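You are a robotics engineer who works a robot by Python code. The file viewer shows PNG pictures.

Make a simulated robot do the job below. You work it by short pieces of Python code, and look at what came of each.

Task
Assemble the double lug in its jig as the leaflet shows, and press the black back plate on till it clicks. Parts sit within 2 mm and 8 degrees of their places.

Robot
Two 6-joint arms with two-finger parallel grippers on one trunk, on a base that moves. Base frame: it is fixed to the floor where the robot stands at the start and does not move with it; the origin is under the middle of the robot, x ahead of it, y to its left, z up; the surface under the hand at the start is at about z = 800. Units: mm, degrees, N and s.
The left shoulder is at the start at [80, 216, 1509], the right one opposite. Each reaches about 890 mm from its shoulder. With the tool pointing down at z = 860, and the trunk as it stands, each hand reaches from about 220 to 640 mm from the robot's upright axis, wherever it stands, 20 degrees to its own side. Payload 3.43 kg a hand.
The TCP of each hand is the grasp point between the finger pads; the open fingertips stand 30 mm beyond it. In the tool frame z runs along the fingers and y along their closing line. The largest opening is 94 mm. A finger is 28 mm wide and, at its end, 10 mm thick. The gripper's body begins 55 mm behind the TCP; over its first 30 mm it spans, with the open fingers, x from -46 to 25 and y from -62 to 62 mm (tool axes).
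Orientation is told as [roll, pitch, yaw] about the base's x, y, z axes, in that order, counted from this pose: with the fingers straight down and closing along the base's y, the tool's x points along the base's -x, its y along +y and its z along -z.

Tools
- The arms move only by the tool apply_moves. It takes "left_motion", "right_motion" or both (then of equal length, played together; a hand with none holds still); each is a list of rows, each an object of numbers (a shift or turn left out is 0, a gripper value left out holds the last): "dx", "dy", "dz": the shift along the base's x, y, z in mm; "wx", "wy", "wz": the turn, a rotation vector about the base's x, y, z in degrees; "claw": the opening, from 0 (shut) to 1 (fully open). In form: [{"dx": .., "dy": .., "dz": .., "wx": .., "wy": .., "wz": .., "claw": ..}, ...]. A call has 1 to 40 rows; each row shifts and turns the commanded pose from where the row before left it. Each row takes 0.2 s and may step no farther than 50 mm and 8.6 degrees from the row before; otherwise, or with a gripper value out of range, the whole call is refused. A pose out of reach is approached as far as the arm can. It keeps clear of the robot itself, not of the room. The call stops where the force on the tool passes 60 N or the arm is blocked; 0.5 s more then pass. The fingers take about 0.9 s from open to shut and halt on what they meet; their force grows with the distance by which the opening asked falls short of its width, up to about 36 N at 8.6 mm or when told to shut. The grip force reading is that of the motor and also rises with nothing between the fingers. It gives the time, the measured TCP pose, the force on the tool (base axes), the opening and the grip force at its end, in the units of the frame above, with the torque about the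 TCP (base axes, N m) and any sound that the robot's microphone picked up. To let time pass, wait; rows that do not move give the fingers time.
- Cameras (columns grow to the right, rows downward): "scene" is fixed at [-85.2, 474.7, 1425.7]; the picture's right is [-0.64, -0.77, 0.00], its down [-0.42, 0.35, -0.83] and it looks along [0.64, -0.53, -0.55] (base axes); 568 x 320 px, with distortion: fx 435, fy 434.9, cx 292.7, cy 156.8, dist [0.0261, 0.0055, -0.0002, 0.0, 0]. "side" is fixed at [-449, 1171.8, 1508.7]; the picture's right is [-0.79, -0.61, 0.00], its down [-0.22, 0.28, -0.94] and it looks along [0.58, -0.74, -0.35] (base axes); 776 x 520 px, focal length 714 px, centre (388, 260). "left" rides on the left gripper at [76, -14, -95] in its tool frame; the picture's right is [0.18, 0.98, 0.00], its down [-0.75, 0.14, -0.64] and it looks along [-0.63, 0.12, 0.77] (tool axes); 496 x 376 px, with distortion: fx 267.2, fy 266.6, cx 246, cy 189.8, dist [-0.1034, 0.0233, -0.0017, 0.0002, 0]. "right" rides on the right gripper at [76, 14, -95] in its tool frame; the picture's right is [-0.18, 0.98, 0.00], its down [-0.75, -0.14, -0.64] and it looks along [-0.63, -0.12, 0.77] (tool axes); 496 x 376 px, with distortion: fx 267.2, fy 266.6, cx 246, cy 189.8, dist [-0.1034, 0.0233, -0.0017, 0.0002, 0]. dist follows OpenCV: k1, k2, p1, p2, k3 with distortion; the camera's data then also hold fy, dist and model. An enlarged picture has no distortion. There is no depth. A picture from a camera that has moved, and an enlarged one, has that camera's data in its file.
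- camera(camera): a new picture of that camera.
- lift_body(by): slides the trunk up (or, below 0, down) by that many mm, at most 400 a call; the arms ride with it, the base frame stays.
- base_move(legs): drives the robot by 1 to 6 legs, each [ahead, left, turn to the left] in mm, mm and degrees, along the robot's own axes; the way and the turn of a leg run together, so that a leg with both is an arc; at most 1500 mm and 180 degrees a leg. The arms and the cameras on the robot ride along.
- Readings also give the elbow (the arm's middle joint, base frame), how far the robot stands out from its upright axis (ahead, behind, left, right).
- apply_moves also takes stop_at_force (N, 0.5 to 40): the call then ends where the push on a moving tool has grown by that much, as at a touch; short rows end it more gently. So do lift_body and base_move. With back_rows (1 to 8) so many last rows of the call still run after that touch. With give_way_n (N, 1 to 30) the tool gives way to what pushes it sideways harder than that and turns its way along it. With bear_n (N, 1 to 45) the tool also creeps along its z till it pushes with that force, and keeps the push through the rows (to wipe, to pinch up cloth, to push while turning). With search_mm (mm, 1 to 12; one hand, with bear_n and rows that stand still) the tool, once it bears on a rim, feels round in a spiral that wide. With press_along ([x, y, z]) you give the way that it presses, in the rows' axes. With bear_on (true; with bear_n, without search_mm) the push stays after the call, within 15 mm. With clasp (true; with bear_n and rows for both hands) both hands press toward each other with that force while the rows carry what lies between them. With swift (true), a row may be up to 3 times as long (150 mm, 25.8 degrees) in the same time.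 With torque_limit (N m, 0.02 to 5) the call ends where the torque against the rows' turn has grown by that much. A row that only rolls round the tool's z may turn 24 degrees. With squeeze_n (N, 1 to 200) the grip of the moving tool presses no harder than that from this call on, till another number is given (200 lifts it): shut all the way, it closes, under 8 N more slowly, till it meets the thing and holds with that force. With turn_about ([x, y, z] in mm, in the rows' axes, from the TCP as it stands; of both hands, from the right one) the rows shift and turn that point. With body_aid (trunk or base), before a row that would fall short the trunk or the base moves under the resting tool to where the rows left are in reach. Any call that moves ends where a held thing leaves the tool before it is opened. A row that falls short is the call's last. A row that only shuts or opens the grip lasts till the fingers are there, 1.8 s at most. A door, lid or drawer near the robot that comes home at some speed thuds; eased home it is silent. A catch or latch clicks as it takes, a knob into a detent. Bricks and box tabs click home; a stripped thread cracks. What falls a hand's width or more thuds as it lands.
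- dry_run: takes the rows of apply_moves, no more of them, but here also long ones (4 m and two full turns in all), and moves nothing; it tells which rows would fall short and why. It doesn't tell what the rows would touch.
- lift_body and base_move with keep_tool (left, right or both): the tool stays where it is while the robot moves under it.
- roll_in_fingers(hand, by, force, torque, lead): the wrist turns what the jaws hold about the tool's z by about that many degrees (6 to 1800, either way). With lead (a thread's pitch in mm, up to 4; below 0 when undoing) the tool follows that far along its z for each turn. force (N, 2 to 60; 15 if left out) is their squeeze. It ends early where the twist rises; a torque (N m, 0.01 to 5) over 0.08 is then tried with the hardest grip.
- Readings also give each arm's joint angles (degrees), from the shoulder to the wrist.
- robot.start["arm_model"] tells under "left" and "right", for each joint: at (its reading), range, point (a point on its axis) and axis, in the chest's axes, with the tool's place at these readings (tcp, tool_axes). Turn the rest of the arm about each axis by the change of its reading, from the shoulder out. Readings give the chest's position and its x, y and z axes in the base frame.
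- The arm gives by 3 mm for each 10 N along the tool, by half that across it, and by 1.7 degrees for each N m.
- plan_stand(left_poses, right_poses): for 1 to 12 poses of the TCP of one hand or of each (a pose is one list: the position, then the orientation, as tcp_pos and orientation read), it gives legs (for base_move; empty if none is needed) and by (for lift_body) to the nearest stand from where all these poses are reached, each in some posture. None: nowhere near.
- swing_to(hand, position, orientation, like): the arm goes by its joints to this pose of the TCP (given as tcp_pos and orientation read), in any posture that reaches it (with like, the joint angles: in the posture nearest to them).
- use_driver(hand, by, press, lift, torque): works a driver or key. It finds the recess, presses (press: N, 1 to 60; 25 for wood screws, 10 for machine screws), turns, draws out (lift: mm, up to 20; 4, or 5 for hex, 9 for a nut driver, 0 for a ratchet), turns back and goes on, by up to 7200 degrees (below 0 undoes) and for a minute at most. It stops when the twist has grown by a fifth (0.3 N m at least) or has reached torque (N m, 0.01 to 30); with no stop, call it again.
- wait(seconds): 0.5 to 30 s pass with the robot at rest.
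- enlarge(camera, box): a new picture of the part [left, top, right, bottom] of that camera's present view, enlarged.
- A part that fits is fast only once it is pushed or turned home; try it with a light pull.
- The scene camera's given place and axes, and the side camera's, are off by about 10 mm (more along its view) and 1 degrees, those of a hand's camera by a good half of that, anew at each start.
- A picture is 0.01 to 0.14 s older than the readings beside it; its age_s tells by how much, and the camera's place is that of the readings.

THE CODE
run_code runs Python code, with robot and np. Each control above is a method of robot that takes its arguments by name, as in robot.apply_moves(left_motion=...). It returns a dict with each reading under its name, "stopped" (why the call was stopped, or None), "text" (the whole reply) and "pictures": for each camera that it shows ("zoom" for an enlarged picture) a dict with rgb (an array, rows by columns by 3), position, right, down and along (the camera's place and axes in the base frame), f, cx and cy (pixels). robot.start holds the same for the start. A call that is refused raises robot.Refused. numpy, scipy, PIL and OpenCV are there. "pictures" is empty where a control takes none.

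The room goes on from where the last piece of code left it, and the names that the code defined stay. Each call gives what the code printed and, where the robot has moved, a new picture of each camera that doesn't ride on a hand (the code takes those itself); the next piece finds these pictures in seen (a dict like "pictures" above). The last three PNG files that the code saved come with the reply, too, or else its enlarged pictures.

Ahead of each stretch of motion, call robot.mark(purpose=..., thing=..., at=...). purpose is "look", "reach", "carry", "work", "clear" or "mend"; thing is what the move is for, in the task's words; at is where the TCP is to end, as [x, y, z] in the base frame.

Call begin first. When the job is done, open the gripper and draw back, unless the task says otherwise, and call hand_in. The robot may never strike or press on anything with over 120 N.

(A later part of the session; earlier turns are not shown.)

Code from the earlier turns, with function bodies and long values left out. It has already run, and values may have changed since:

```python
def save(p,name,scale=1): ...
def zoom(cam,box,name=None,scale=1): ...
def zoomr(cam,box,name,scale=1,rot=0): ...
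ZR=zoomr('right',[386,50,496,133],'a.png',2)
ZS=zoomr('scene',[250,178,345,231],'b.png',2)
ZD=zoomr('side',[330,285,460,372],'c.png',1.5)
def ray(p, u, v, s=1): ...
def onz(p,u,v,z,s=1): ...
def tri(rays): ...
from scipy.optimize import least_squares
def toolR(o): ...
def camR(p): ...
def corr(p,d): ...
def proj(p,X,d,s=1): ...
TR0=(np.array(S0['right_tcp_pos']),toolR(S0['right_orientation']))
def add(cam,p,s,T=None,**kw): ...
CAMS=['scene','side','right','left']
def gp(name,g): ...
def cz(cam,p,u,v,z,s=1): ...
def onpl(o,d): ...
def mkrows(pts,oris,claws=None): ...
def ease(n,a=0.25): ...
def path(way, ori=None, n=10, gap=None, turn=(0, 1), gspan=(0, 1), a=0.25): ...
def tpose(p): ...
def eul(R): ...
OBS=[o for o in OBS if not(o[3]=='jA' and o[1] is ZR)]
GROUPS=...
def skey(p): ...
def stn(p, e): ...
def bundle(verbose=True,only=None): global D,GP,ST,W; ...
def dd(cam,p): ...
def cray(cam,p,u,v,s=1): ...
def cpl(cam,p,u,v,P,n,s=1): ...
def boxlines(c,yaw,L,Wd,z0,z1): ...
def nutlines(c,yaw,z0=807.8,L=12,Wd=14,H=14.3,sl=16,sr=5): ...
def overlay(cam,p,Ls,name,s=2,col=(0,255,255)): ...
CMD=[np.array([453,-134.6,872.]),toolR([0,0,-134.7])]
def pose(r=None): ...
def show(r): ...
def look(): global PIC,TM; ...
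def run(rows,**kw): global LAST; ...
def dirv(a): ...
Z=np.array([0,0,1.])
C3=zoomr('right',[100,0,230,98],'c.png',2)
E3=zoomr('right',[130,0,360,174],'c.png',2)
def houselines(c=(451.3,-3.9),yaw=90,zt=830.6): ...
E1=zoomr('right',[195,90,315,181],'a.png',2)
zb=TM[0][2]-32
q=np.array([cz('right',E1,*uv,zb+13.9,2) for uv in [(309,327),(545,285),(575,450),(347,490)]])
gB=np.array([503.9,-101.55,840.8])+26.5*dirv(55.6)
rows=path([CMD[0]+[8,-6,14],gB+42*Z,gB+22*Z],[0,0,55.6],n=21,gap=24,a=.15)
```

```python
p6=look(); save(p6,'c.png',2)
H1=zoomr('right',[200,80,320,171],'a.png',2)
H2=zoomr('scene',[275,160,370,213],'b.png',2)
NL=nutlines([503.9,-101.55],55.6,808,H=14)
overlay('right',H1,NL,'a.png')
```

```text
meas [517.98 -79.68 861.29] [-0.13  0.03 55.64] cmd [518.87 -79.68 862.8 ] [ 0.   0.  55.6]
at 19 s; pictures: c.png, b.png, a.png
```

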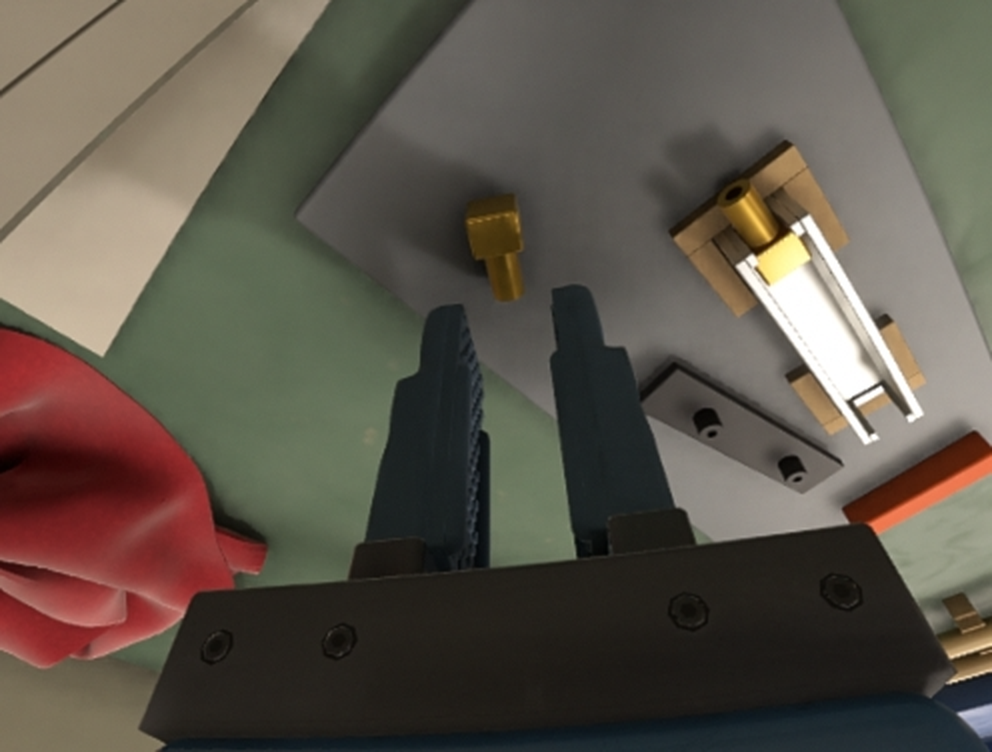

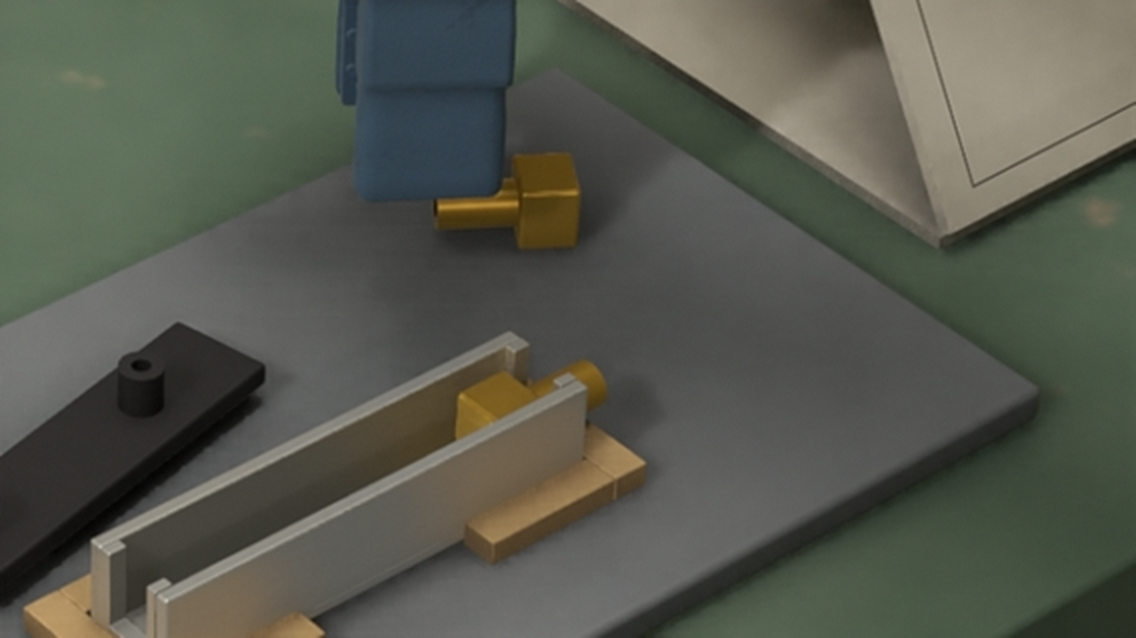

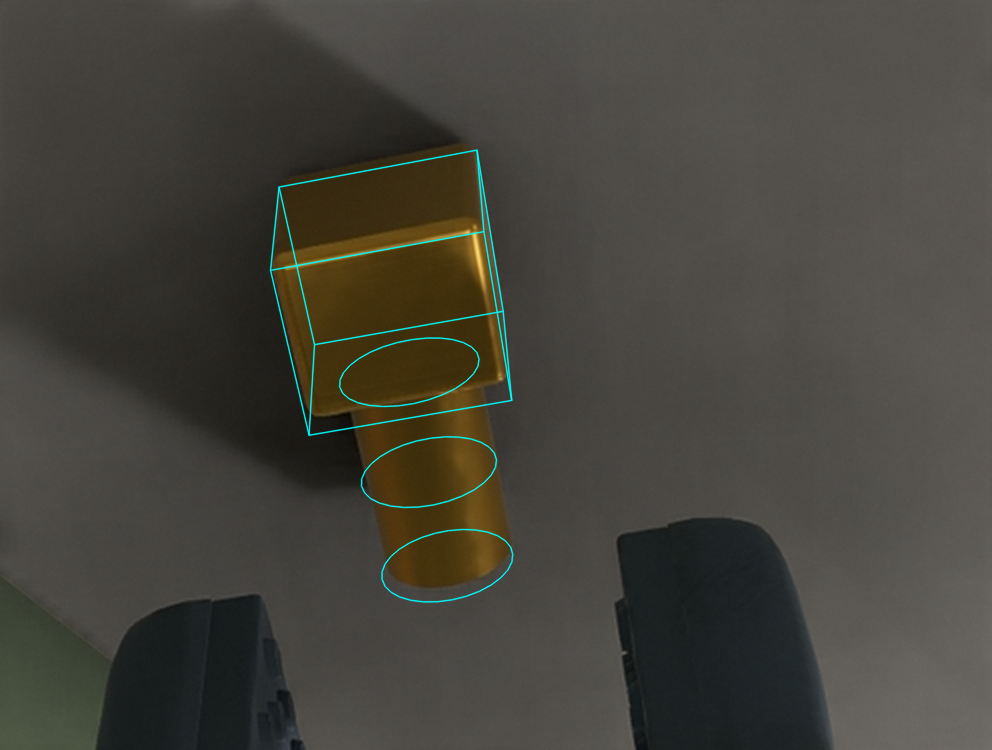

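```python
H3=zoomr('right',[315,170,430,257],'a.png',2)
H4=zoomr('right',[392,180,496,272],'b.png',2)
H5=zoomr('right',[325,70,440,160],'c.png',2)
```

```text
at 19 s; pictures: a.png, b.png, c.png
```

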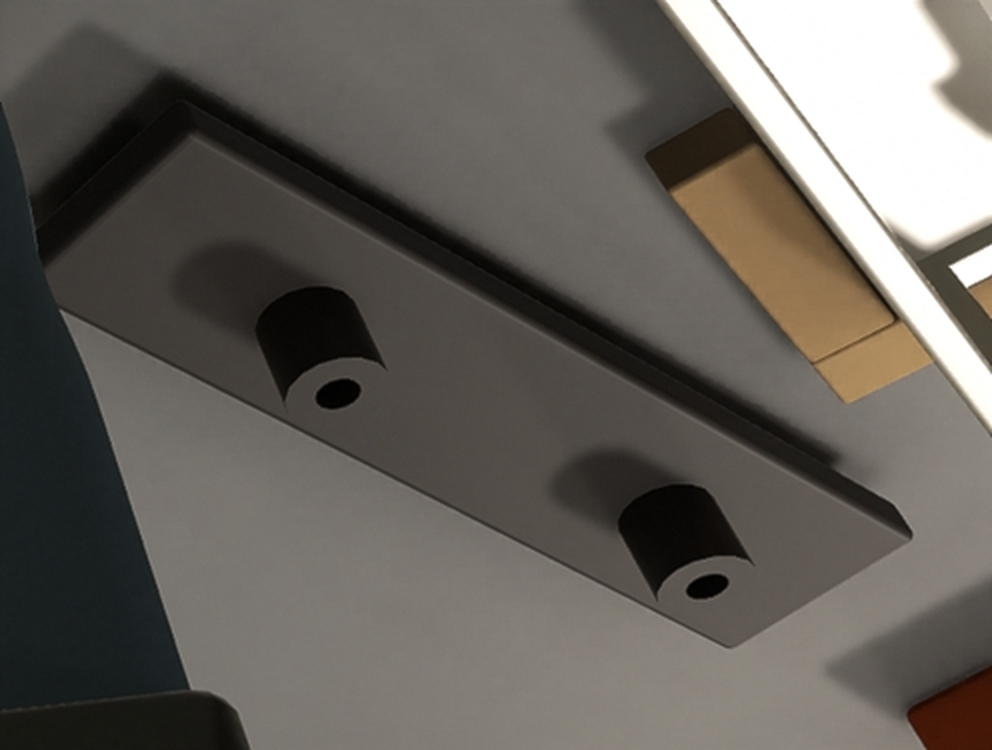

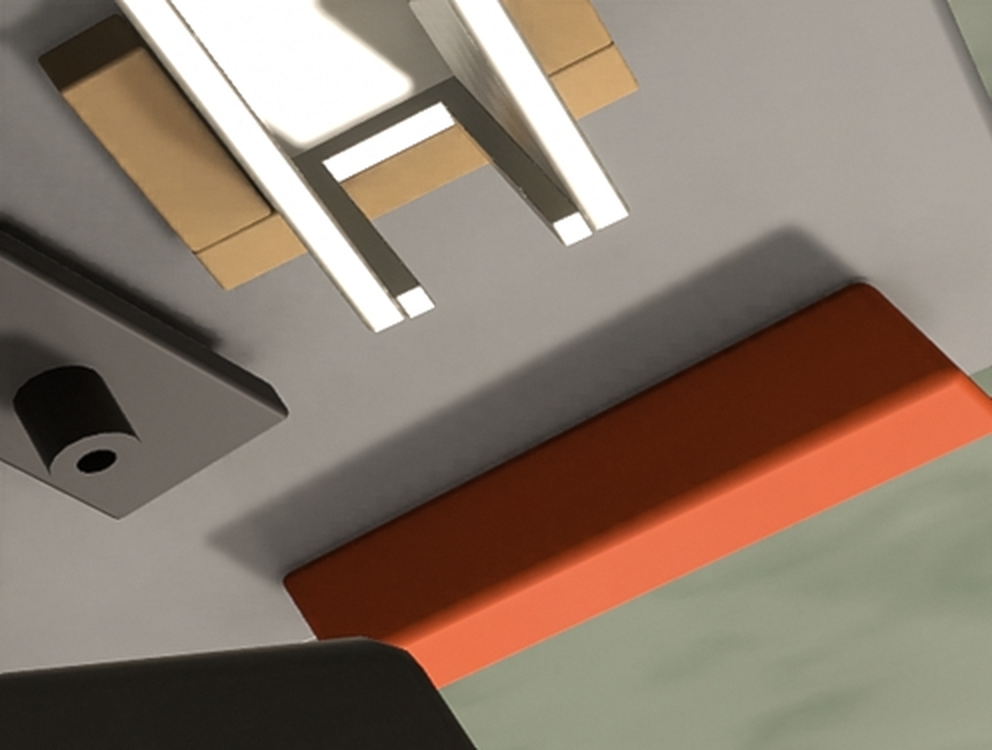

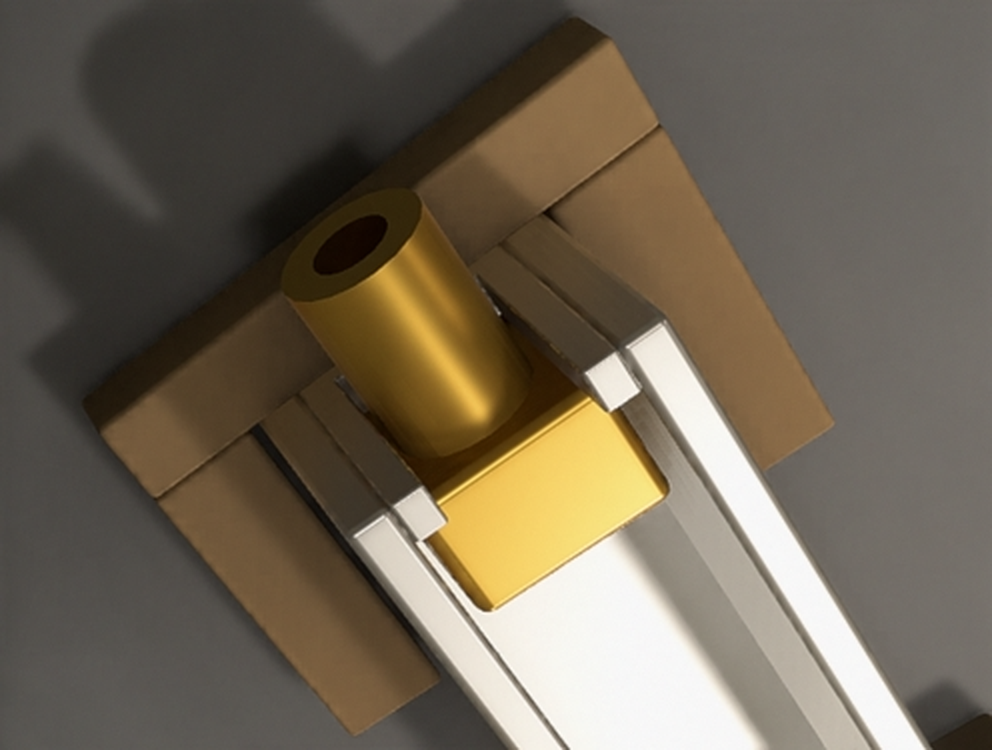

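```python
add('right',H3,2,b1=(338,394),b2=(707,586),jD=(848,404),q1=(195,131),q2=(914,537),q3=(731,649))
add('right',H4,2,hC=(630,215),hD=(375,333),pC=(552,222),pC2=(568,246),pD=(420,286),pD2=(436,307),jC=(638,89),o3=(958,372))
add('right',H5,2,hA=(668,319),hB=(352,535),pA=(610,412),pB=(448,522),pA2=(583,373),pB2=(424,486),jA=(613,39),jB=(98,432),j1=(834,426))
add('scene',ZS,2,q1=(565,152),q2=(226,417),q3=(135,372),q4=(479,108))
add('side',ZD,1.5,q1=(567,281),q2=(395,434),q3=(320,419),q4=(494,267))
add('right',ZR,2,q1=(327,645))
add('right',E3,2,q1=(841,263))
add('right',p6,2,mB=(297,217))
add('right',H1,2,nb4=(272,261),nb1=(479,221),nb2=(506,384),nb3=(310,418))
GROUPS.append(['q1','q2','q3','q4'])
import inspect
SS=np.array([.6,.6,.6,.1,.1,.1])
def bundle(verbose=True,only=None):
    global D,GP,W,ST
    names=sorted({o[3] for o in OBS if o[4] is None})
    sts=list({skey(o[1]):o[1] for o in OBS if o[0]=='right'}.items())
    W0=[]
    for n in names:
        if n in W: W0.append(W[n]); continue
        rs=[cray(o[0],o[1],o[5],o[6],o[2]) for o in OBS if o[3]==n and o[4] is None]
        o,d=rs[0]; W0.append(o+d*(820-o[2])/d[2])
    g0=np.array([13.5,47.6,30,25,40,22,-62.]); nw=31+3*len(names)
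    x0=np.concatenate([np.concatenate([D[c] for c in CAMS]),g0,np.ravel(W0),np.zeros(6*len(sts)+6)])
    grp_={}
    for o in OBS: grp_.setdefault((id(o[1]),o[4] is None),[]).append(o)
    def res(x,full=False):
        Dd={c:x[6*i:6*i+6] for i,c in enumerate(CAMS)}; g=x[24:31]; Wp=dict(zip(names,x[31:nw].reshape(-1,3)))
        E=x[nw:-6].reshape(-1,6); Sd={k:stn(p,e) for (k,p),e in zip(sts,E)}; eh=x[-6:-3]; eg=x[-3:]
        r=[(E/SS).ravel(),eh/.7,eg/.6]
        for ol in grp_.values():
            cam,p,s,_,T,_,_=ol[0]; d=Dd[cam]
            if T is None:
                X=np.array([Wp[o[3]] for o in ol])
                if cam=='right': d=d+Sd[skey(p)]
            else:
                X=[]
                for o in ol:
                    q=gp(o[3],g)
                    if len(T)>2 and o[3][0]=='t': q[1]-=np.sign(q[1])*(94-T[2])/2
                    X.append(T[0]+T[1]@(q+(eh if cam=='right' else eg if T is TR0 else 0)))
                X=np.array(X)
            dist=np.linalg.norm(X-p['position'],axis=1)
            sig=np.hypot(1.5,(0.2 if T is None or cam=='right' else 0.4)*p['f']*s/dist)
            e=(proj(p,X,d,s)-np.array([o[5:7] for o in ol]))/sig[:,None]
            r.append(e.ravel())
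            if full:
                for o,ee in zip(ol,e):
                    if np.abs(ee).max()>1.8: print(cam,o[3],ee)
        for c in CAMS:
            k=1 if c in('scene','side') else .6
            r.append(Dd[c]/(np.array([8,8,15,.8,.8,.8])*k))
        r.append((g[:3]-g0[:3])/[1,.5,.1])
        for grp in GROUPS:
            z=np.array([Wp[n][2] for n in grp if n in Wp]); r.append((z-z.mean())/.1)
        return np.concatenate(r)
    sol=least_squares(res,x0,max_nfev=5)
    x=sol.x; D={c:x[6*i:6*i+6] for i,c in enumerate(CAMS)}; GP=x[24:31]; W=dict(zip(names,x[31:nw].reshape(-1,3)))
    ST={k:e for (k,p),e in zip(sts,x[nw:-6].reshape(-1,6))}
    global EH; EH=x[-6:-3]
    if verbose:
        res(x,True); print('cost',sol.cost,len(sol.fun)); print(D); print(GP,x[-6:]); print(list(ST.values()))
        for i,n in enumerate(names):
            if only is None or n.startswith(only): print(n,W[n])
bundle(only=('h','p','q','o','nb','b','j','m'))
```

```text
cost 58.62727777472647 495
{'scene': array([  1.95,  11.56, -18.88,   0.09,  -0.16,  -1.1 ]), 'side': array([ 0.76, -5.89, -5.94,  0.52, -0.77,  0.41]), 'right': array([-5.86, -9.61, -4.16, -0.12, -0.16,  0.04]), 'left': array([ 6.06,  0.84,  6.01,  0.64, -0.35, -0.4 ])}
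[ 13.73  47.95  30.    24.37  39.46  21.64 -64.18] [-0.11  0.05 -0.07  0.59 -0.38 -0.04]
[array([-0.17, -0.1 , -0.63, -0.06,  0.  , -0.06]), array([ 0.43,  0.45, -0.18,  0.02, -0.03,  0.01]), array([ 0.75, -0.42,  0.03, -0.  , -0.  ,  0.  ]), array([-0.6 ,  0.18,  0.42,  0.01, -0.02,  0.02]), array([0.39, 0.11, 0.38, 0.13, 0.05, 0.03]), array([ 0.13,  0.33, -0.06,  0.01, -0.  ,  0.01])]
b1 [500.67   3.88 825.46]
b2 [489.37  52.55 825.45]
hA [440.29 -53.87 830.13]
hB [461.8  -53.81 830.08]
hC [440.53  45.3  830.13]
hD [461.85  45.89 830.09]
j1 [432.07 -24.36 813.14]
j2 [431.69  16.2  813.08]
jA [431.91 -62.34 813.11]
jB [470.67 -62.37 813.11]
jC [432.01  53.81 813.12]
jD [470.39  54.34 813.06]
mA [ 406.4  -142.7   807.18]
mB [ 545.09 -142.79  807.19]
mC [406.22 135.74 807.19]
mD [544.72 135.94 807.18]
nb1 [ 495.1  -102.57  821.7 ]
nb2 [501.6  -93.19 821.65]
nb3 [ 512.72 -100.66  821.64]
nb4 [ 506.26 -110.19  821.65]
o1 [485.01 130.35 821.06]
o2 [487.24 117.32 821.04]
o3 [422.64 107.44 821.04]
o4 [420.38 119.98 821.04]
pA [445.59 -50.13 830.14]
pA2 [445.52 -53.9  830.15]
pB [456.55 -50.13 830.07]
pB2 [456.52 -53.92 830.1 ]
pC [445.66  41.55 830.11]
pC2 [445.65  45.77 830.11]
pD [456.79  41.82 830.11]
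pD2 [456.76  45.76 830.11]
q1 [495.59 -22.72 815.92]
q2 [473.45  74.18 815.92]
q3 [494.1   79.16 815.86]
q4 [516.5  -18.32 815.9 ]
at 19 s; pictures: none, as the robot has not moved
```

```python
gB=np.array([504.2,-101.6,840.8])+26.2*dirv(55.6)
robot.mark(purpose='reach',thing='second brass nut',at=gB.tolist())
rows=path([gB],n=4,a=.4)+[dict(claw=0.0)]
run(rows,squeeze_n=20)
p7=look()
C1=zoomr('right',[195,90,315,181],'a.png',2)
C2=zoomr('scene',[275,160,370,213],'b.png',2)
```

```text
{'stopped': None, 'time': 20.8, 'tcp_pos': [518.3, -78.1, 840.7], 'orientation': [0.1, 0.1, 55.5], 'ft_force': [0.0, -0.9, -0.1], 'wrist_torque': [-0.02, -0.01, -0.03], 'finger_gap': 8.2, 'grip_force': 23.7, 'joint angles': [-17.2, 22.4, 0.0, 48.0, 0.1, -70.5, -38.3]}
["right joints allow a turn about the tool's z of: [210.0, -130.0]"]
meas [518.39 -80.4  841.23] [ 0.05  0.04 55.46] cmd [519.   -79.98 840.8 ] [ 0.   0.  55.6]
at 21 s; pictures: scene, side, a.png, b.png
```

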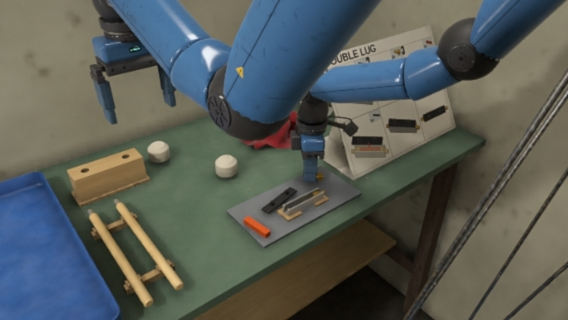

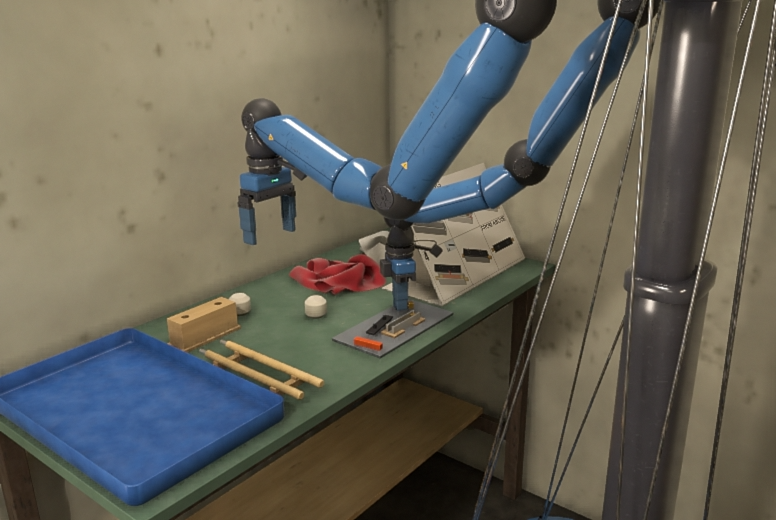

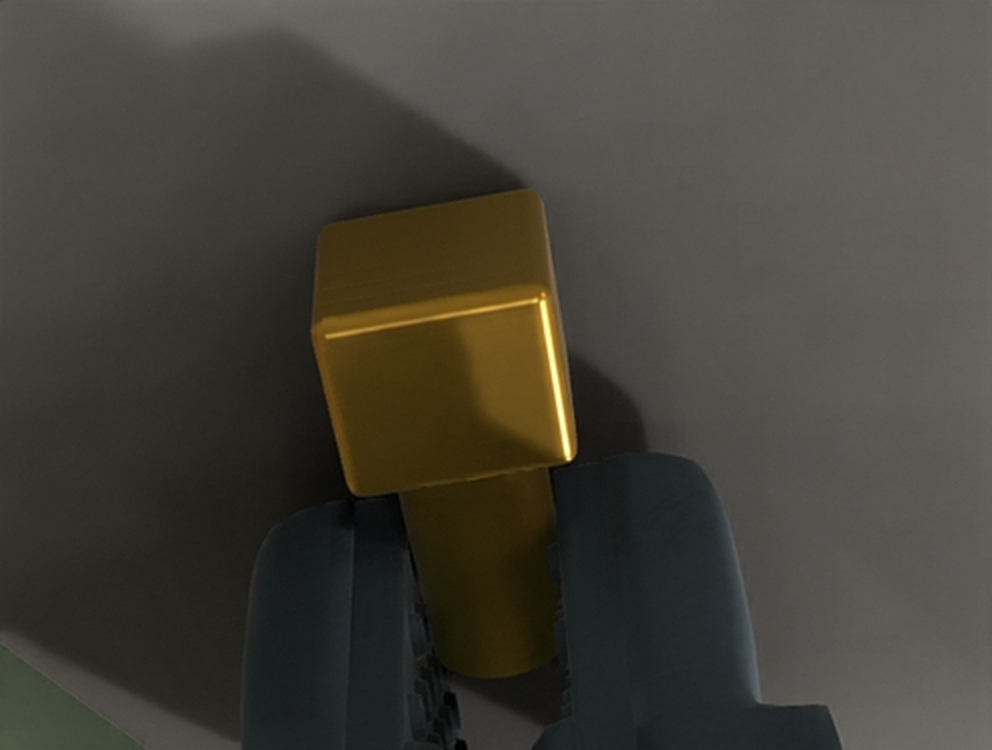

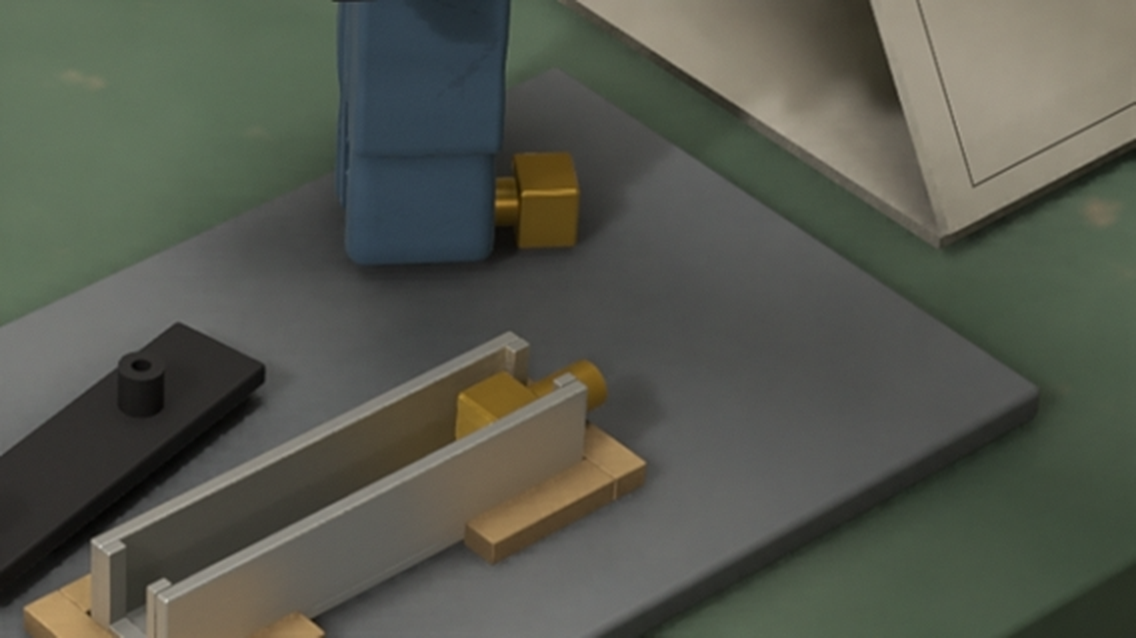

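```python
hB_=np.array([451.5,61.3,866.5])
robot.mark(purpose='carry',thing='second brass nut',at=[451.3,62.4,845.5])
p0=CMD[0].copy()
run(path([p0+35*Z,p0+60*Z+[-10,20,0],hB_+25*Z,hB_+10*Z,hB_],[0,0,89.9],n=14,turn=(.12,.9),a=.35))
```

```text
{'stopped': None, 'time': 23.9, 'tcp_pos': [450.8, 61.4, 865.9], 'orientation': [0.1, -0.2, 89.9], 'ft_force': [0.1, -0.5, -0.2], 'wrist_torque': [0.02, 0.02, 0.01], 'finger_gap': 8.2, 'grip_force': 23.3, 'joint angles': [-36.5, 20.7, 0.0, 55.6, 0.3, -76.2, -53.4]}
["right joints allow a turn about the tool's z of: [220.0, -120.0]"]
at 24 s; pictures: scene, side
```

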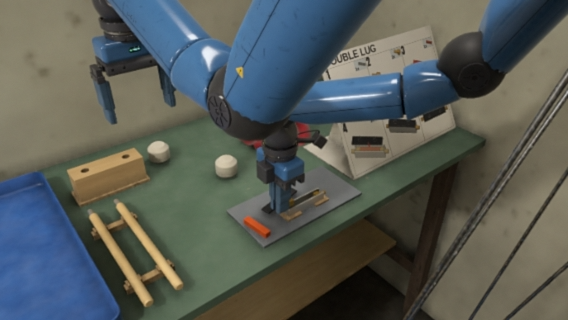

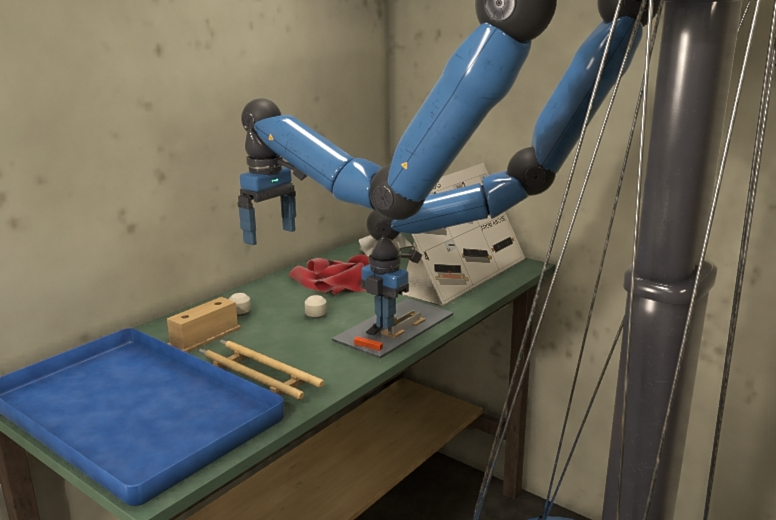

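```python
p8=look()
E1=zoomr('right',[195,90,315,181],'a.png',2)
E2=zoomr('scene',[245,180,340,233],'b.png',2)
save(p8,'c.png',2)
```

```text
meas [451.67  60.35 866.7 ] [-0.04 -0.29 89.85] cmd [451.5  61.3 866.5] [ 0.   0.  89.9]
at 24 s; pictures: a.png, b.png, c.png
```

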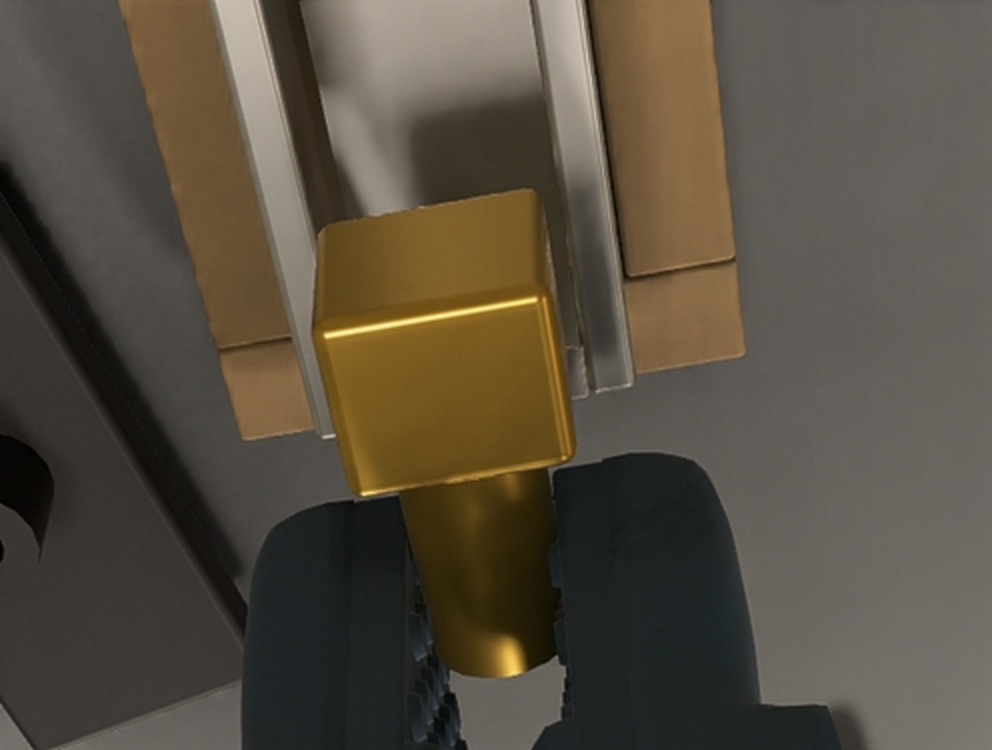

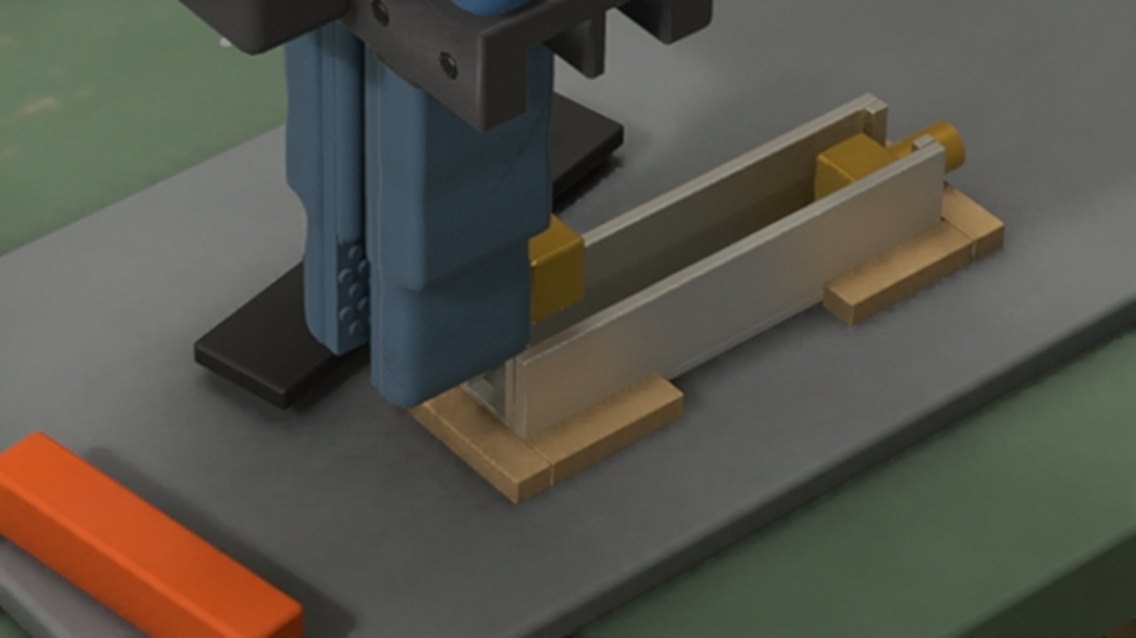

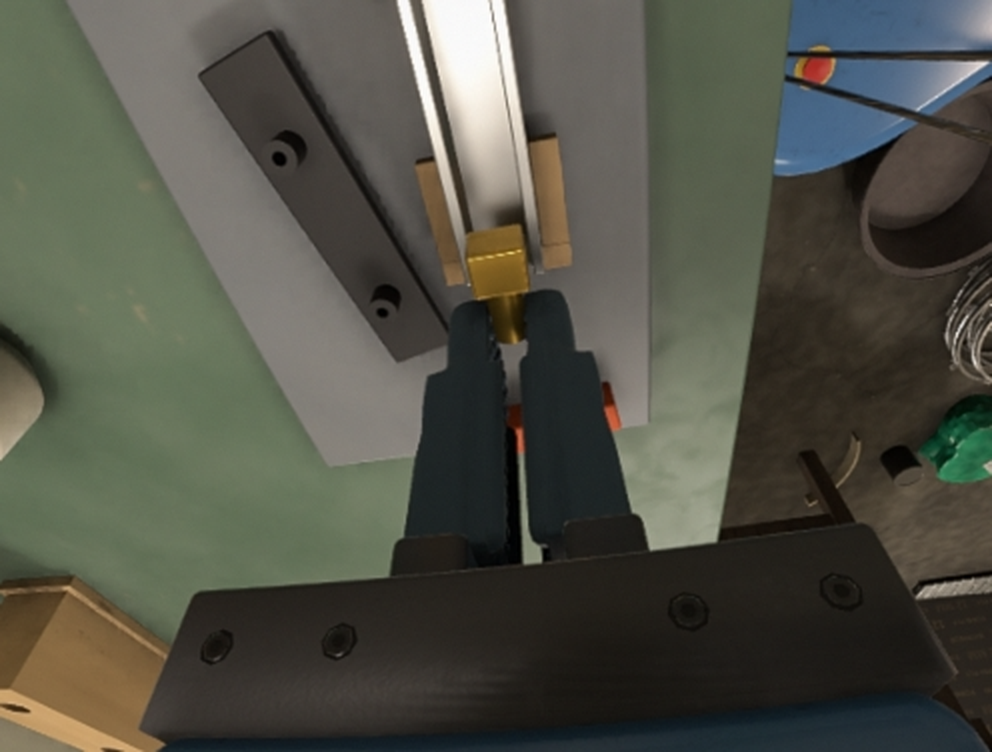

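```python
Q1=zoomr('right',[85,5,205,96],'c.png',2)
run([dict(dx=-.15,dy=-.5,dz=-1.5),dict(dz=-3),dict(dz=-4),dict(dz=-4),dict(dz=-4),dict(dz=-2.5,dy=.4),dict(dz=-1.2,dy=.6)],stop_at_force=5)
p9=look()
E1=zoomr('right',[195,90,315,181],'a.png',2)
E2=zoomr('scene',[245,180,340,233],'b.png',2)
```

```text
{'stopped': None, 'time': 25.6, 'tcp_pos': [450.5, 62.0, 844.7], 'orientation': [0.1, -0.2, 89.9], 'ft_force': [0.8, 0.2, 0.1], 'wrist_torque': [0.01, 0.02, -0.04], 'finger_gap': 8.2, 'grip_force': 23.5, 'joint angles': [-36.7, 22.6, 0.0, 48.5, 0.3, -71.0, -53.3]}
["right joints allow a turn about the tool's z of: [220.0, -120.0]"]
meas [449.43  61.52 845.85] [-0.04 -0.33 89.87] cmd [451.35  61.8  846.3 ] [ 0.   0.  89.9]
at 26 s; pictures: scene, side, c.png, a.png, b.png
```

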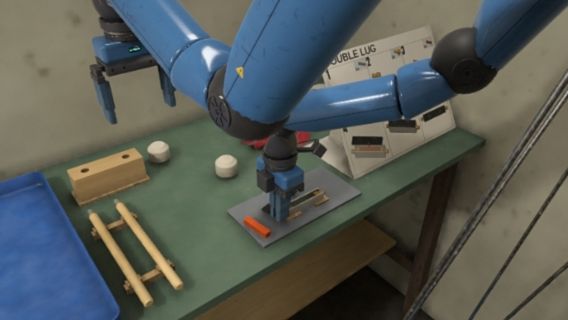

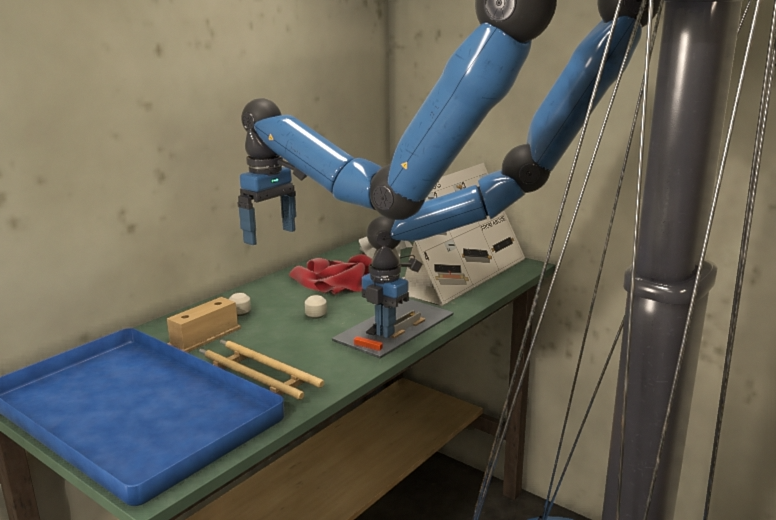

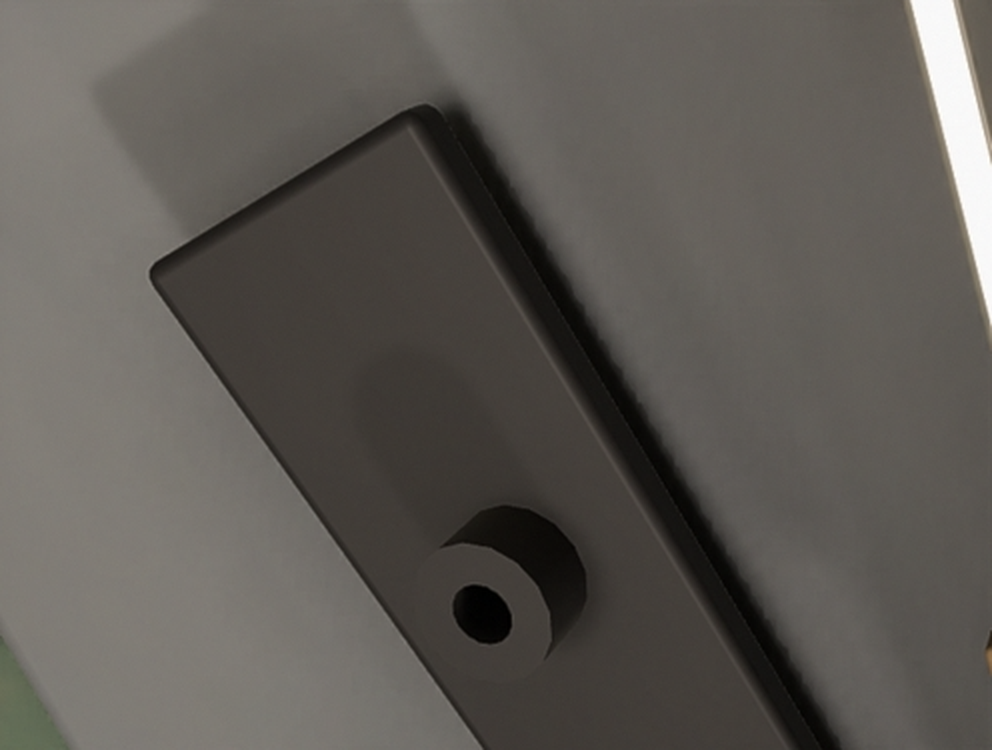

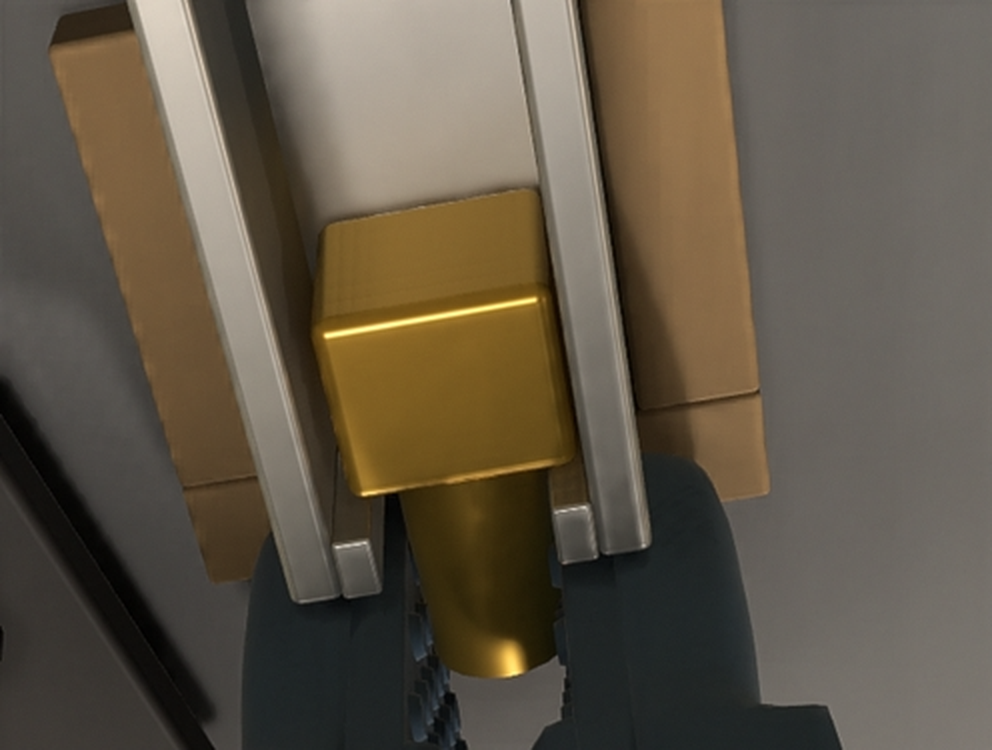

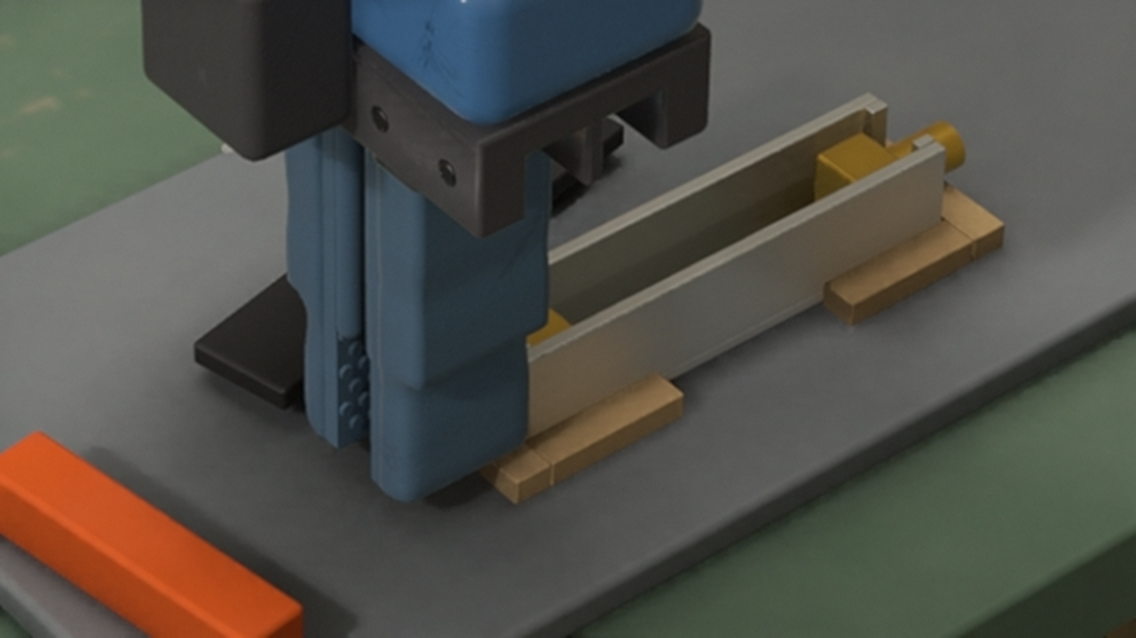

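```python
run([dict(dx=.4,dy=.5,dz=-.6),dict(claw=16/94)])
gO=np.array([454.1,119.0,847.9])
robot.mark(purpose='clear',thing='second brass nut',at=(CMD[0]+22*Z).tolist())
run(path([CMD[0]+22*Z+[0,3,0]],n=3))
robot.mark(purpose='reach',thing='orange block',at=gO.tolist())
rows=path([CMD[0]+[0,14,10],gO+28*Z,gO+14*Z],[0,0,8.9],n=13,gap=28,gspan=(0,.7),a=.2)
print(robot.dry_run(right_motion=rows)['text'])
run(rows)
```

```text
{'stopped': None, 'time': 26.3, 'tcp_pos': [450.7, 62.4, 844.6], 'orientation': [-0.3, 0.0, 89.9], 'ft_force': [1.0, -0.7, 0.4], 'wrist_torque': [0.0, 0.0, 0.01], 'finger_gap': 16.4, 'grip_force': 0.0, 'joint angles': [-36.9, 22.6, 0.0, 48.5, -0.2, -70.9, -52.9]}
["right joints allow a turn about the tool's z of: [220.0, -120.0]"]
{'stopped': None, 'time': 27.2, 'tcp_pos': [451.9, 65.2, 866.7], 'orientation': [-0.3, 0.0, 89.9], 'ft_force': [0.5, 1.0, -0.1], 'wrist_torque': [-0.01, 0.0, 0.03], 'finger_gap': 16.4, 'grip_force': 0.1, 'joint angles': [-37.2, 21.1, 0.0, 55.1, -0.2, -75.9, -52.6]}
["right joints allow a turn about the tool's z of: [220.0, -120.0]"]
every row is in reach
{'stopped': None, 'time': 30.4, 'tcp_pos': [453.9, 118.9, 862.1], 'orientation': [-0.1, 0.0, 8.9], 'ft_force': [-0.4, -0.3, -0.1], 'wrist_torque': [-0.01, 0.01, -0.01], 'finger_gap': 28.2, 'grip_force': 0.1, 'joint angles': [-42.0, 31.2, 0.0, 37.2, -0.1, -68.4, 33.1]}
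["right joints allow a turn about the tool's z of: [140.0, -200.0]"]
at 30 s; pictures: scene, side
```

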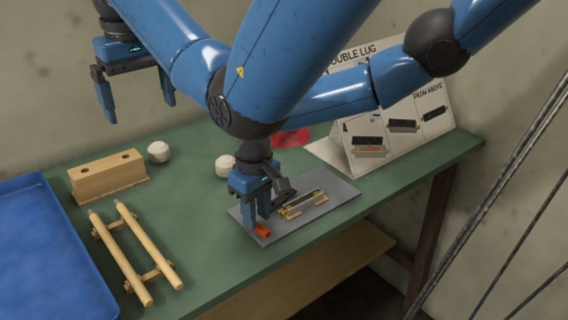

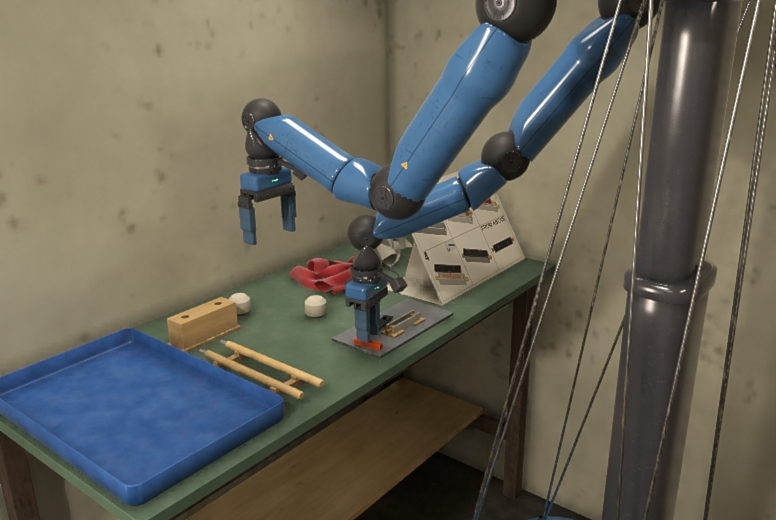

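```python
p10=look(); save(p10,'c.png',2)
K1=zoomr('right',[170,85,350,221],'a.png',2)
K2=zoomr('scene',[245,180,340,233],'b.png',2)
overlay('right',K1,boxlines([453.8,118.8],8.9,66,14,807.5,821.5),'a.png')
```

```text
meas [453.34 119.22 861.84] [-0.1  -0.16  8.81] cmd [454.1 119.  861.9] [0.  0.  8.9]
at 30 s; pictures: c.png, b.png, a.png
```

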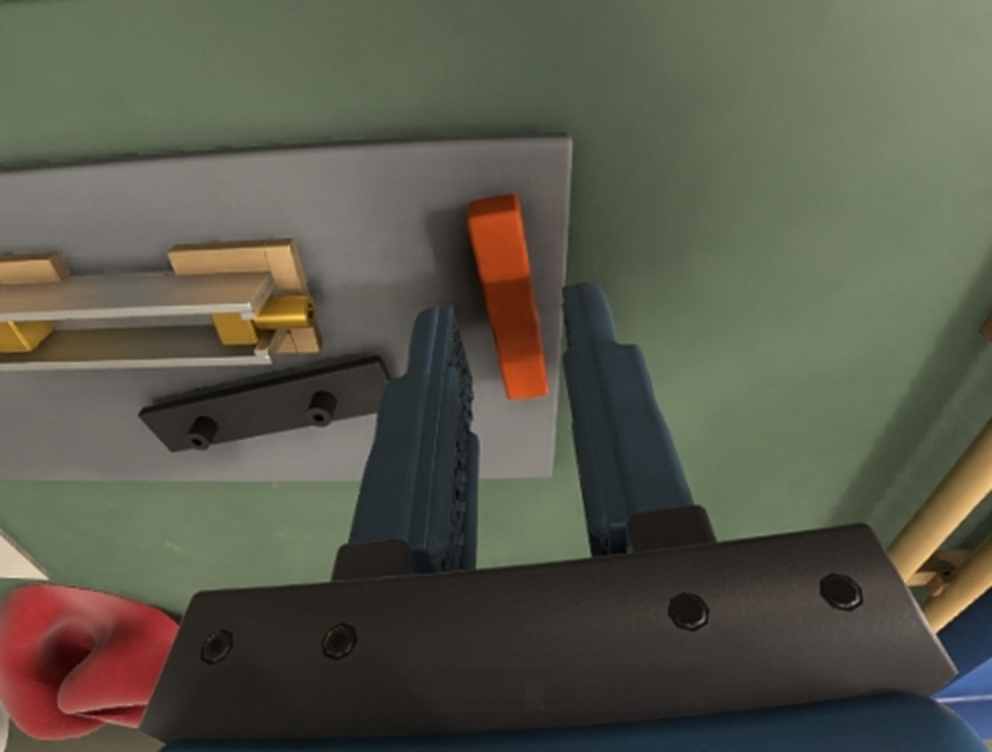

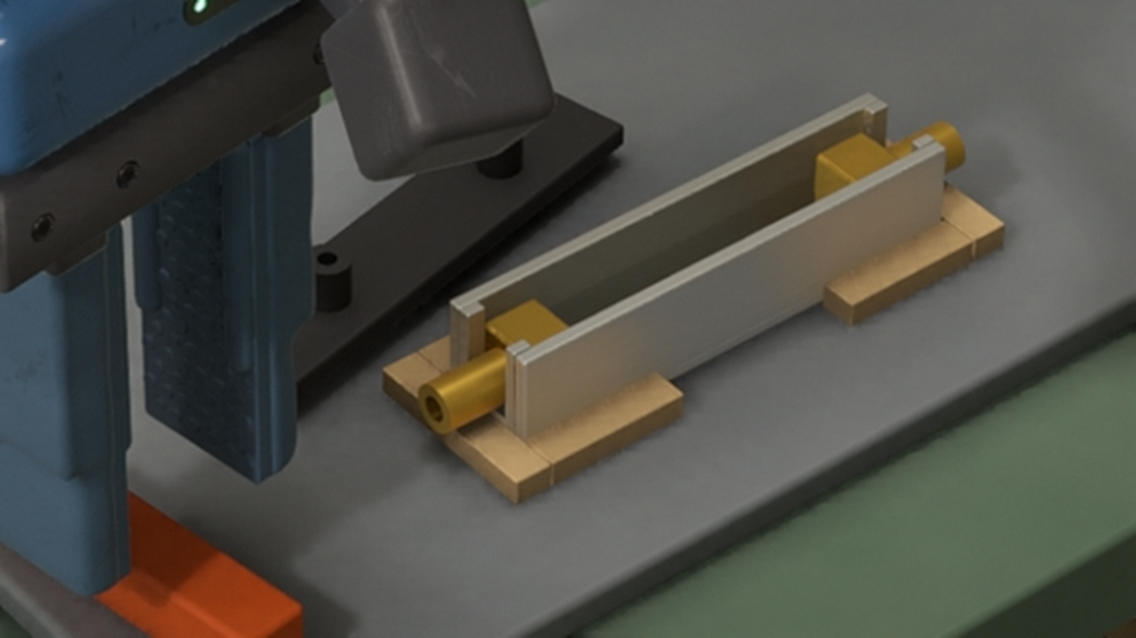

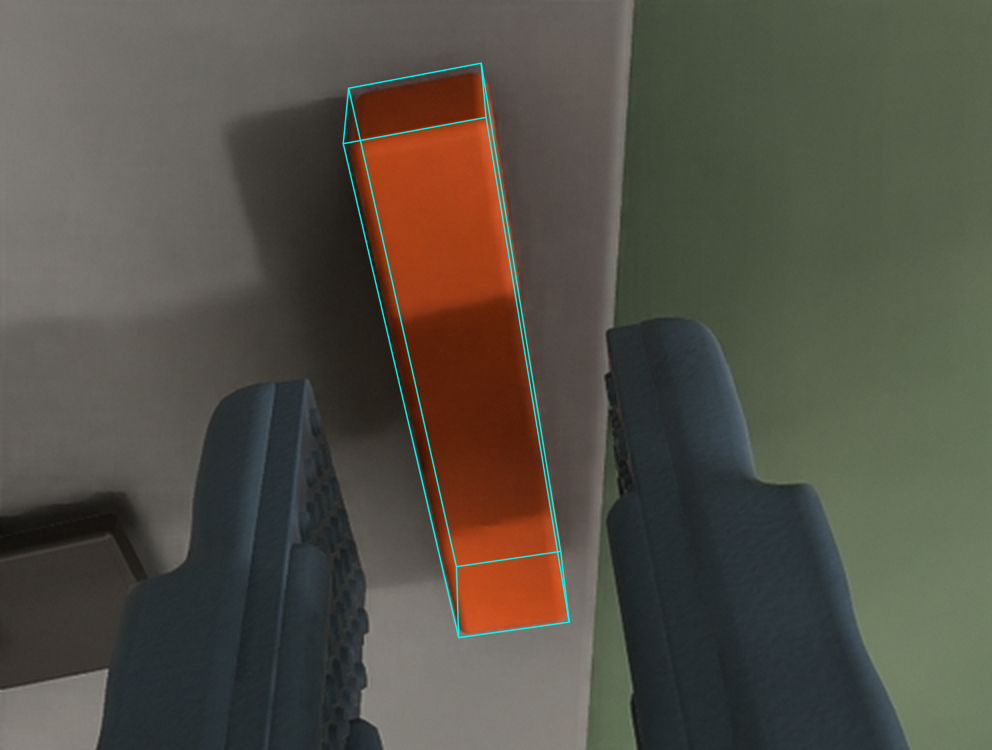

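```python
K3=zoomr('right',[0,110,170,239],'a.png',2)
K4=zoomr('right',[85,115,175,190],'b.png',2)
K5=zoomr('right',[185,92,335,206],'c.png',2)
```

```text
at 30 s; pictures: a.png, b.png, c.png
```

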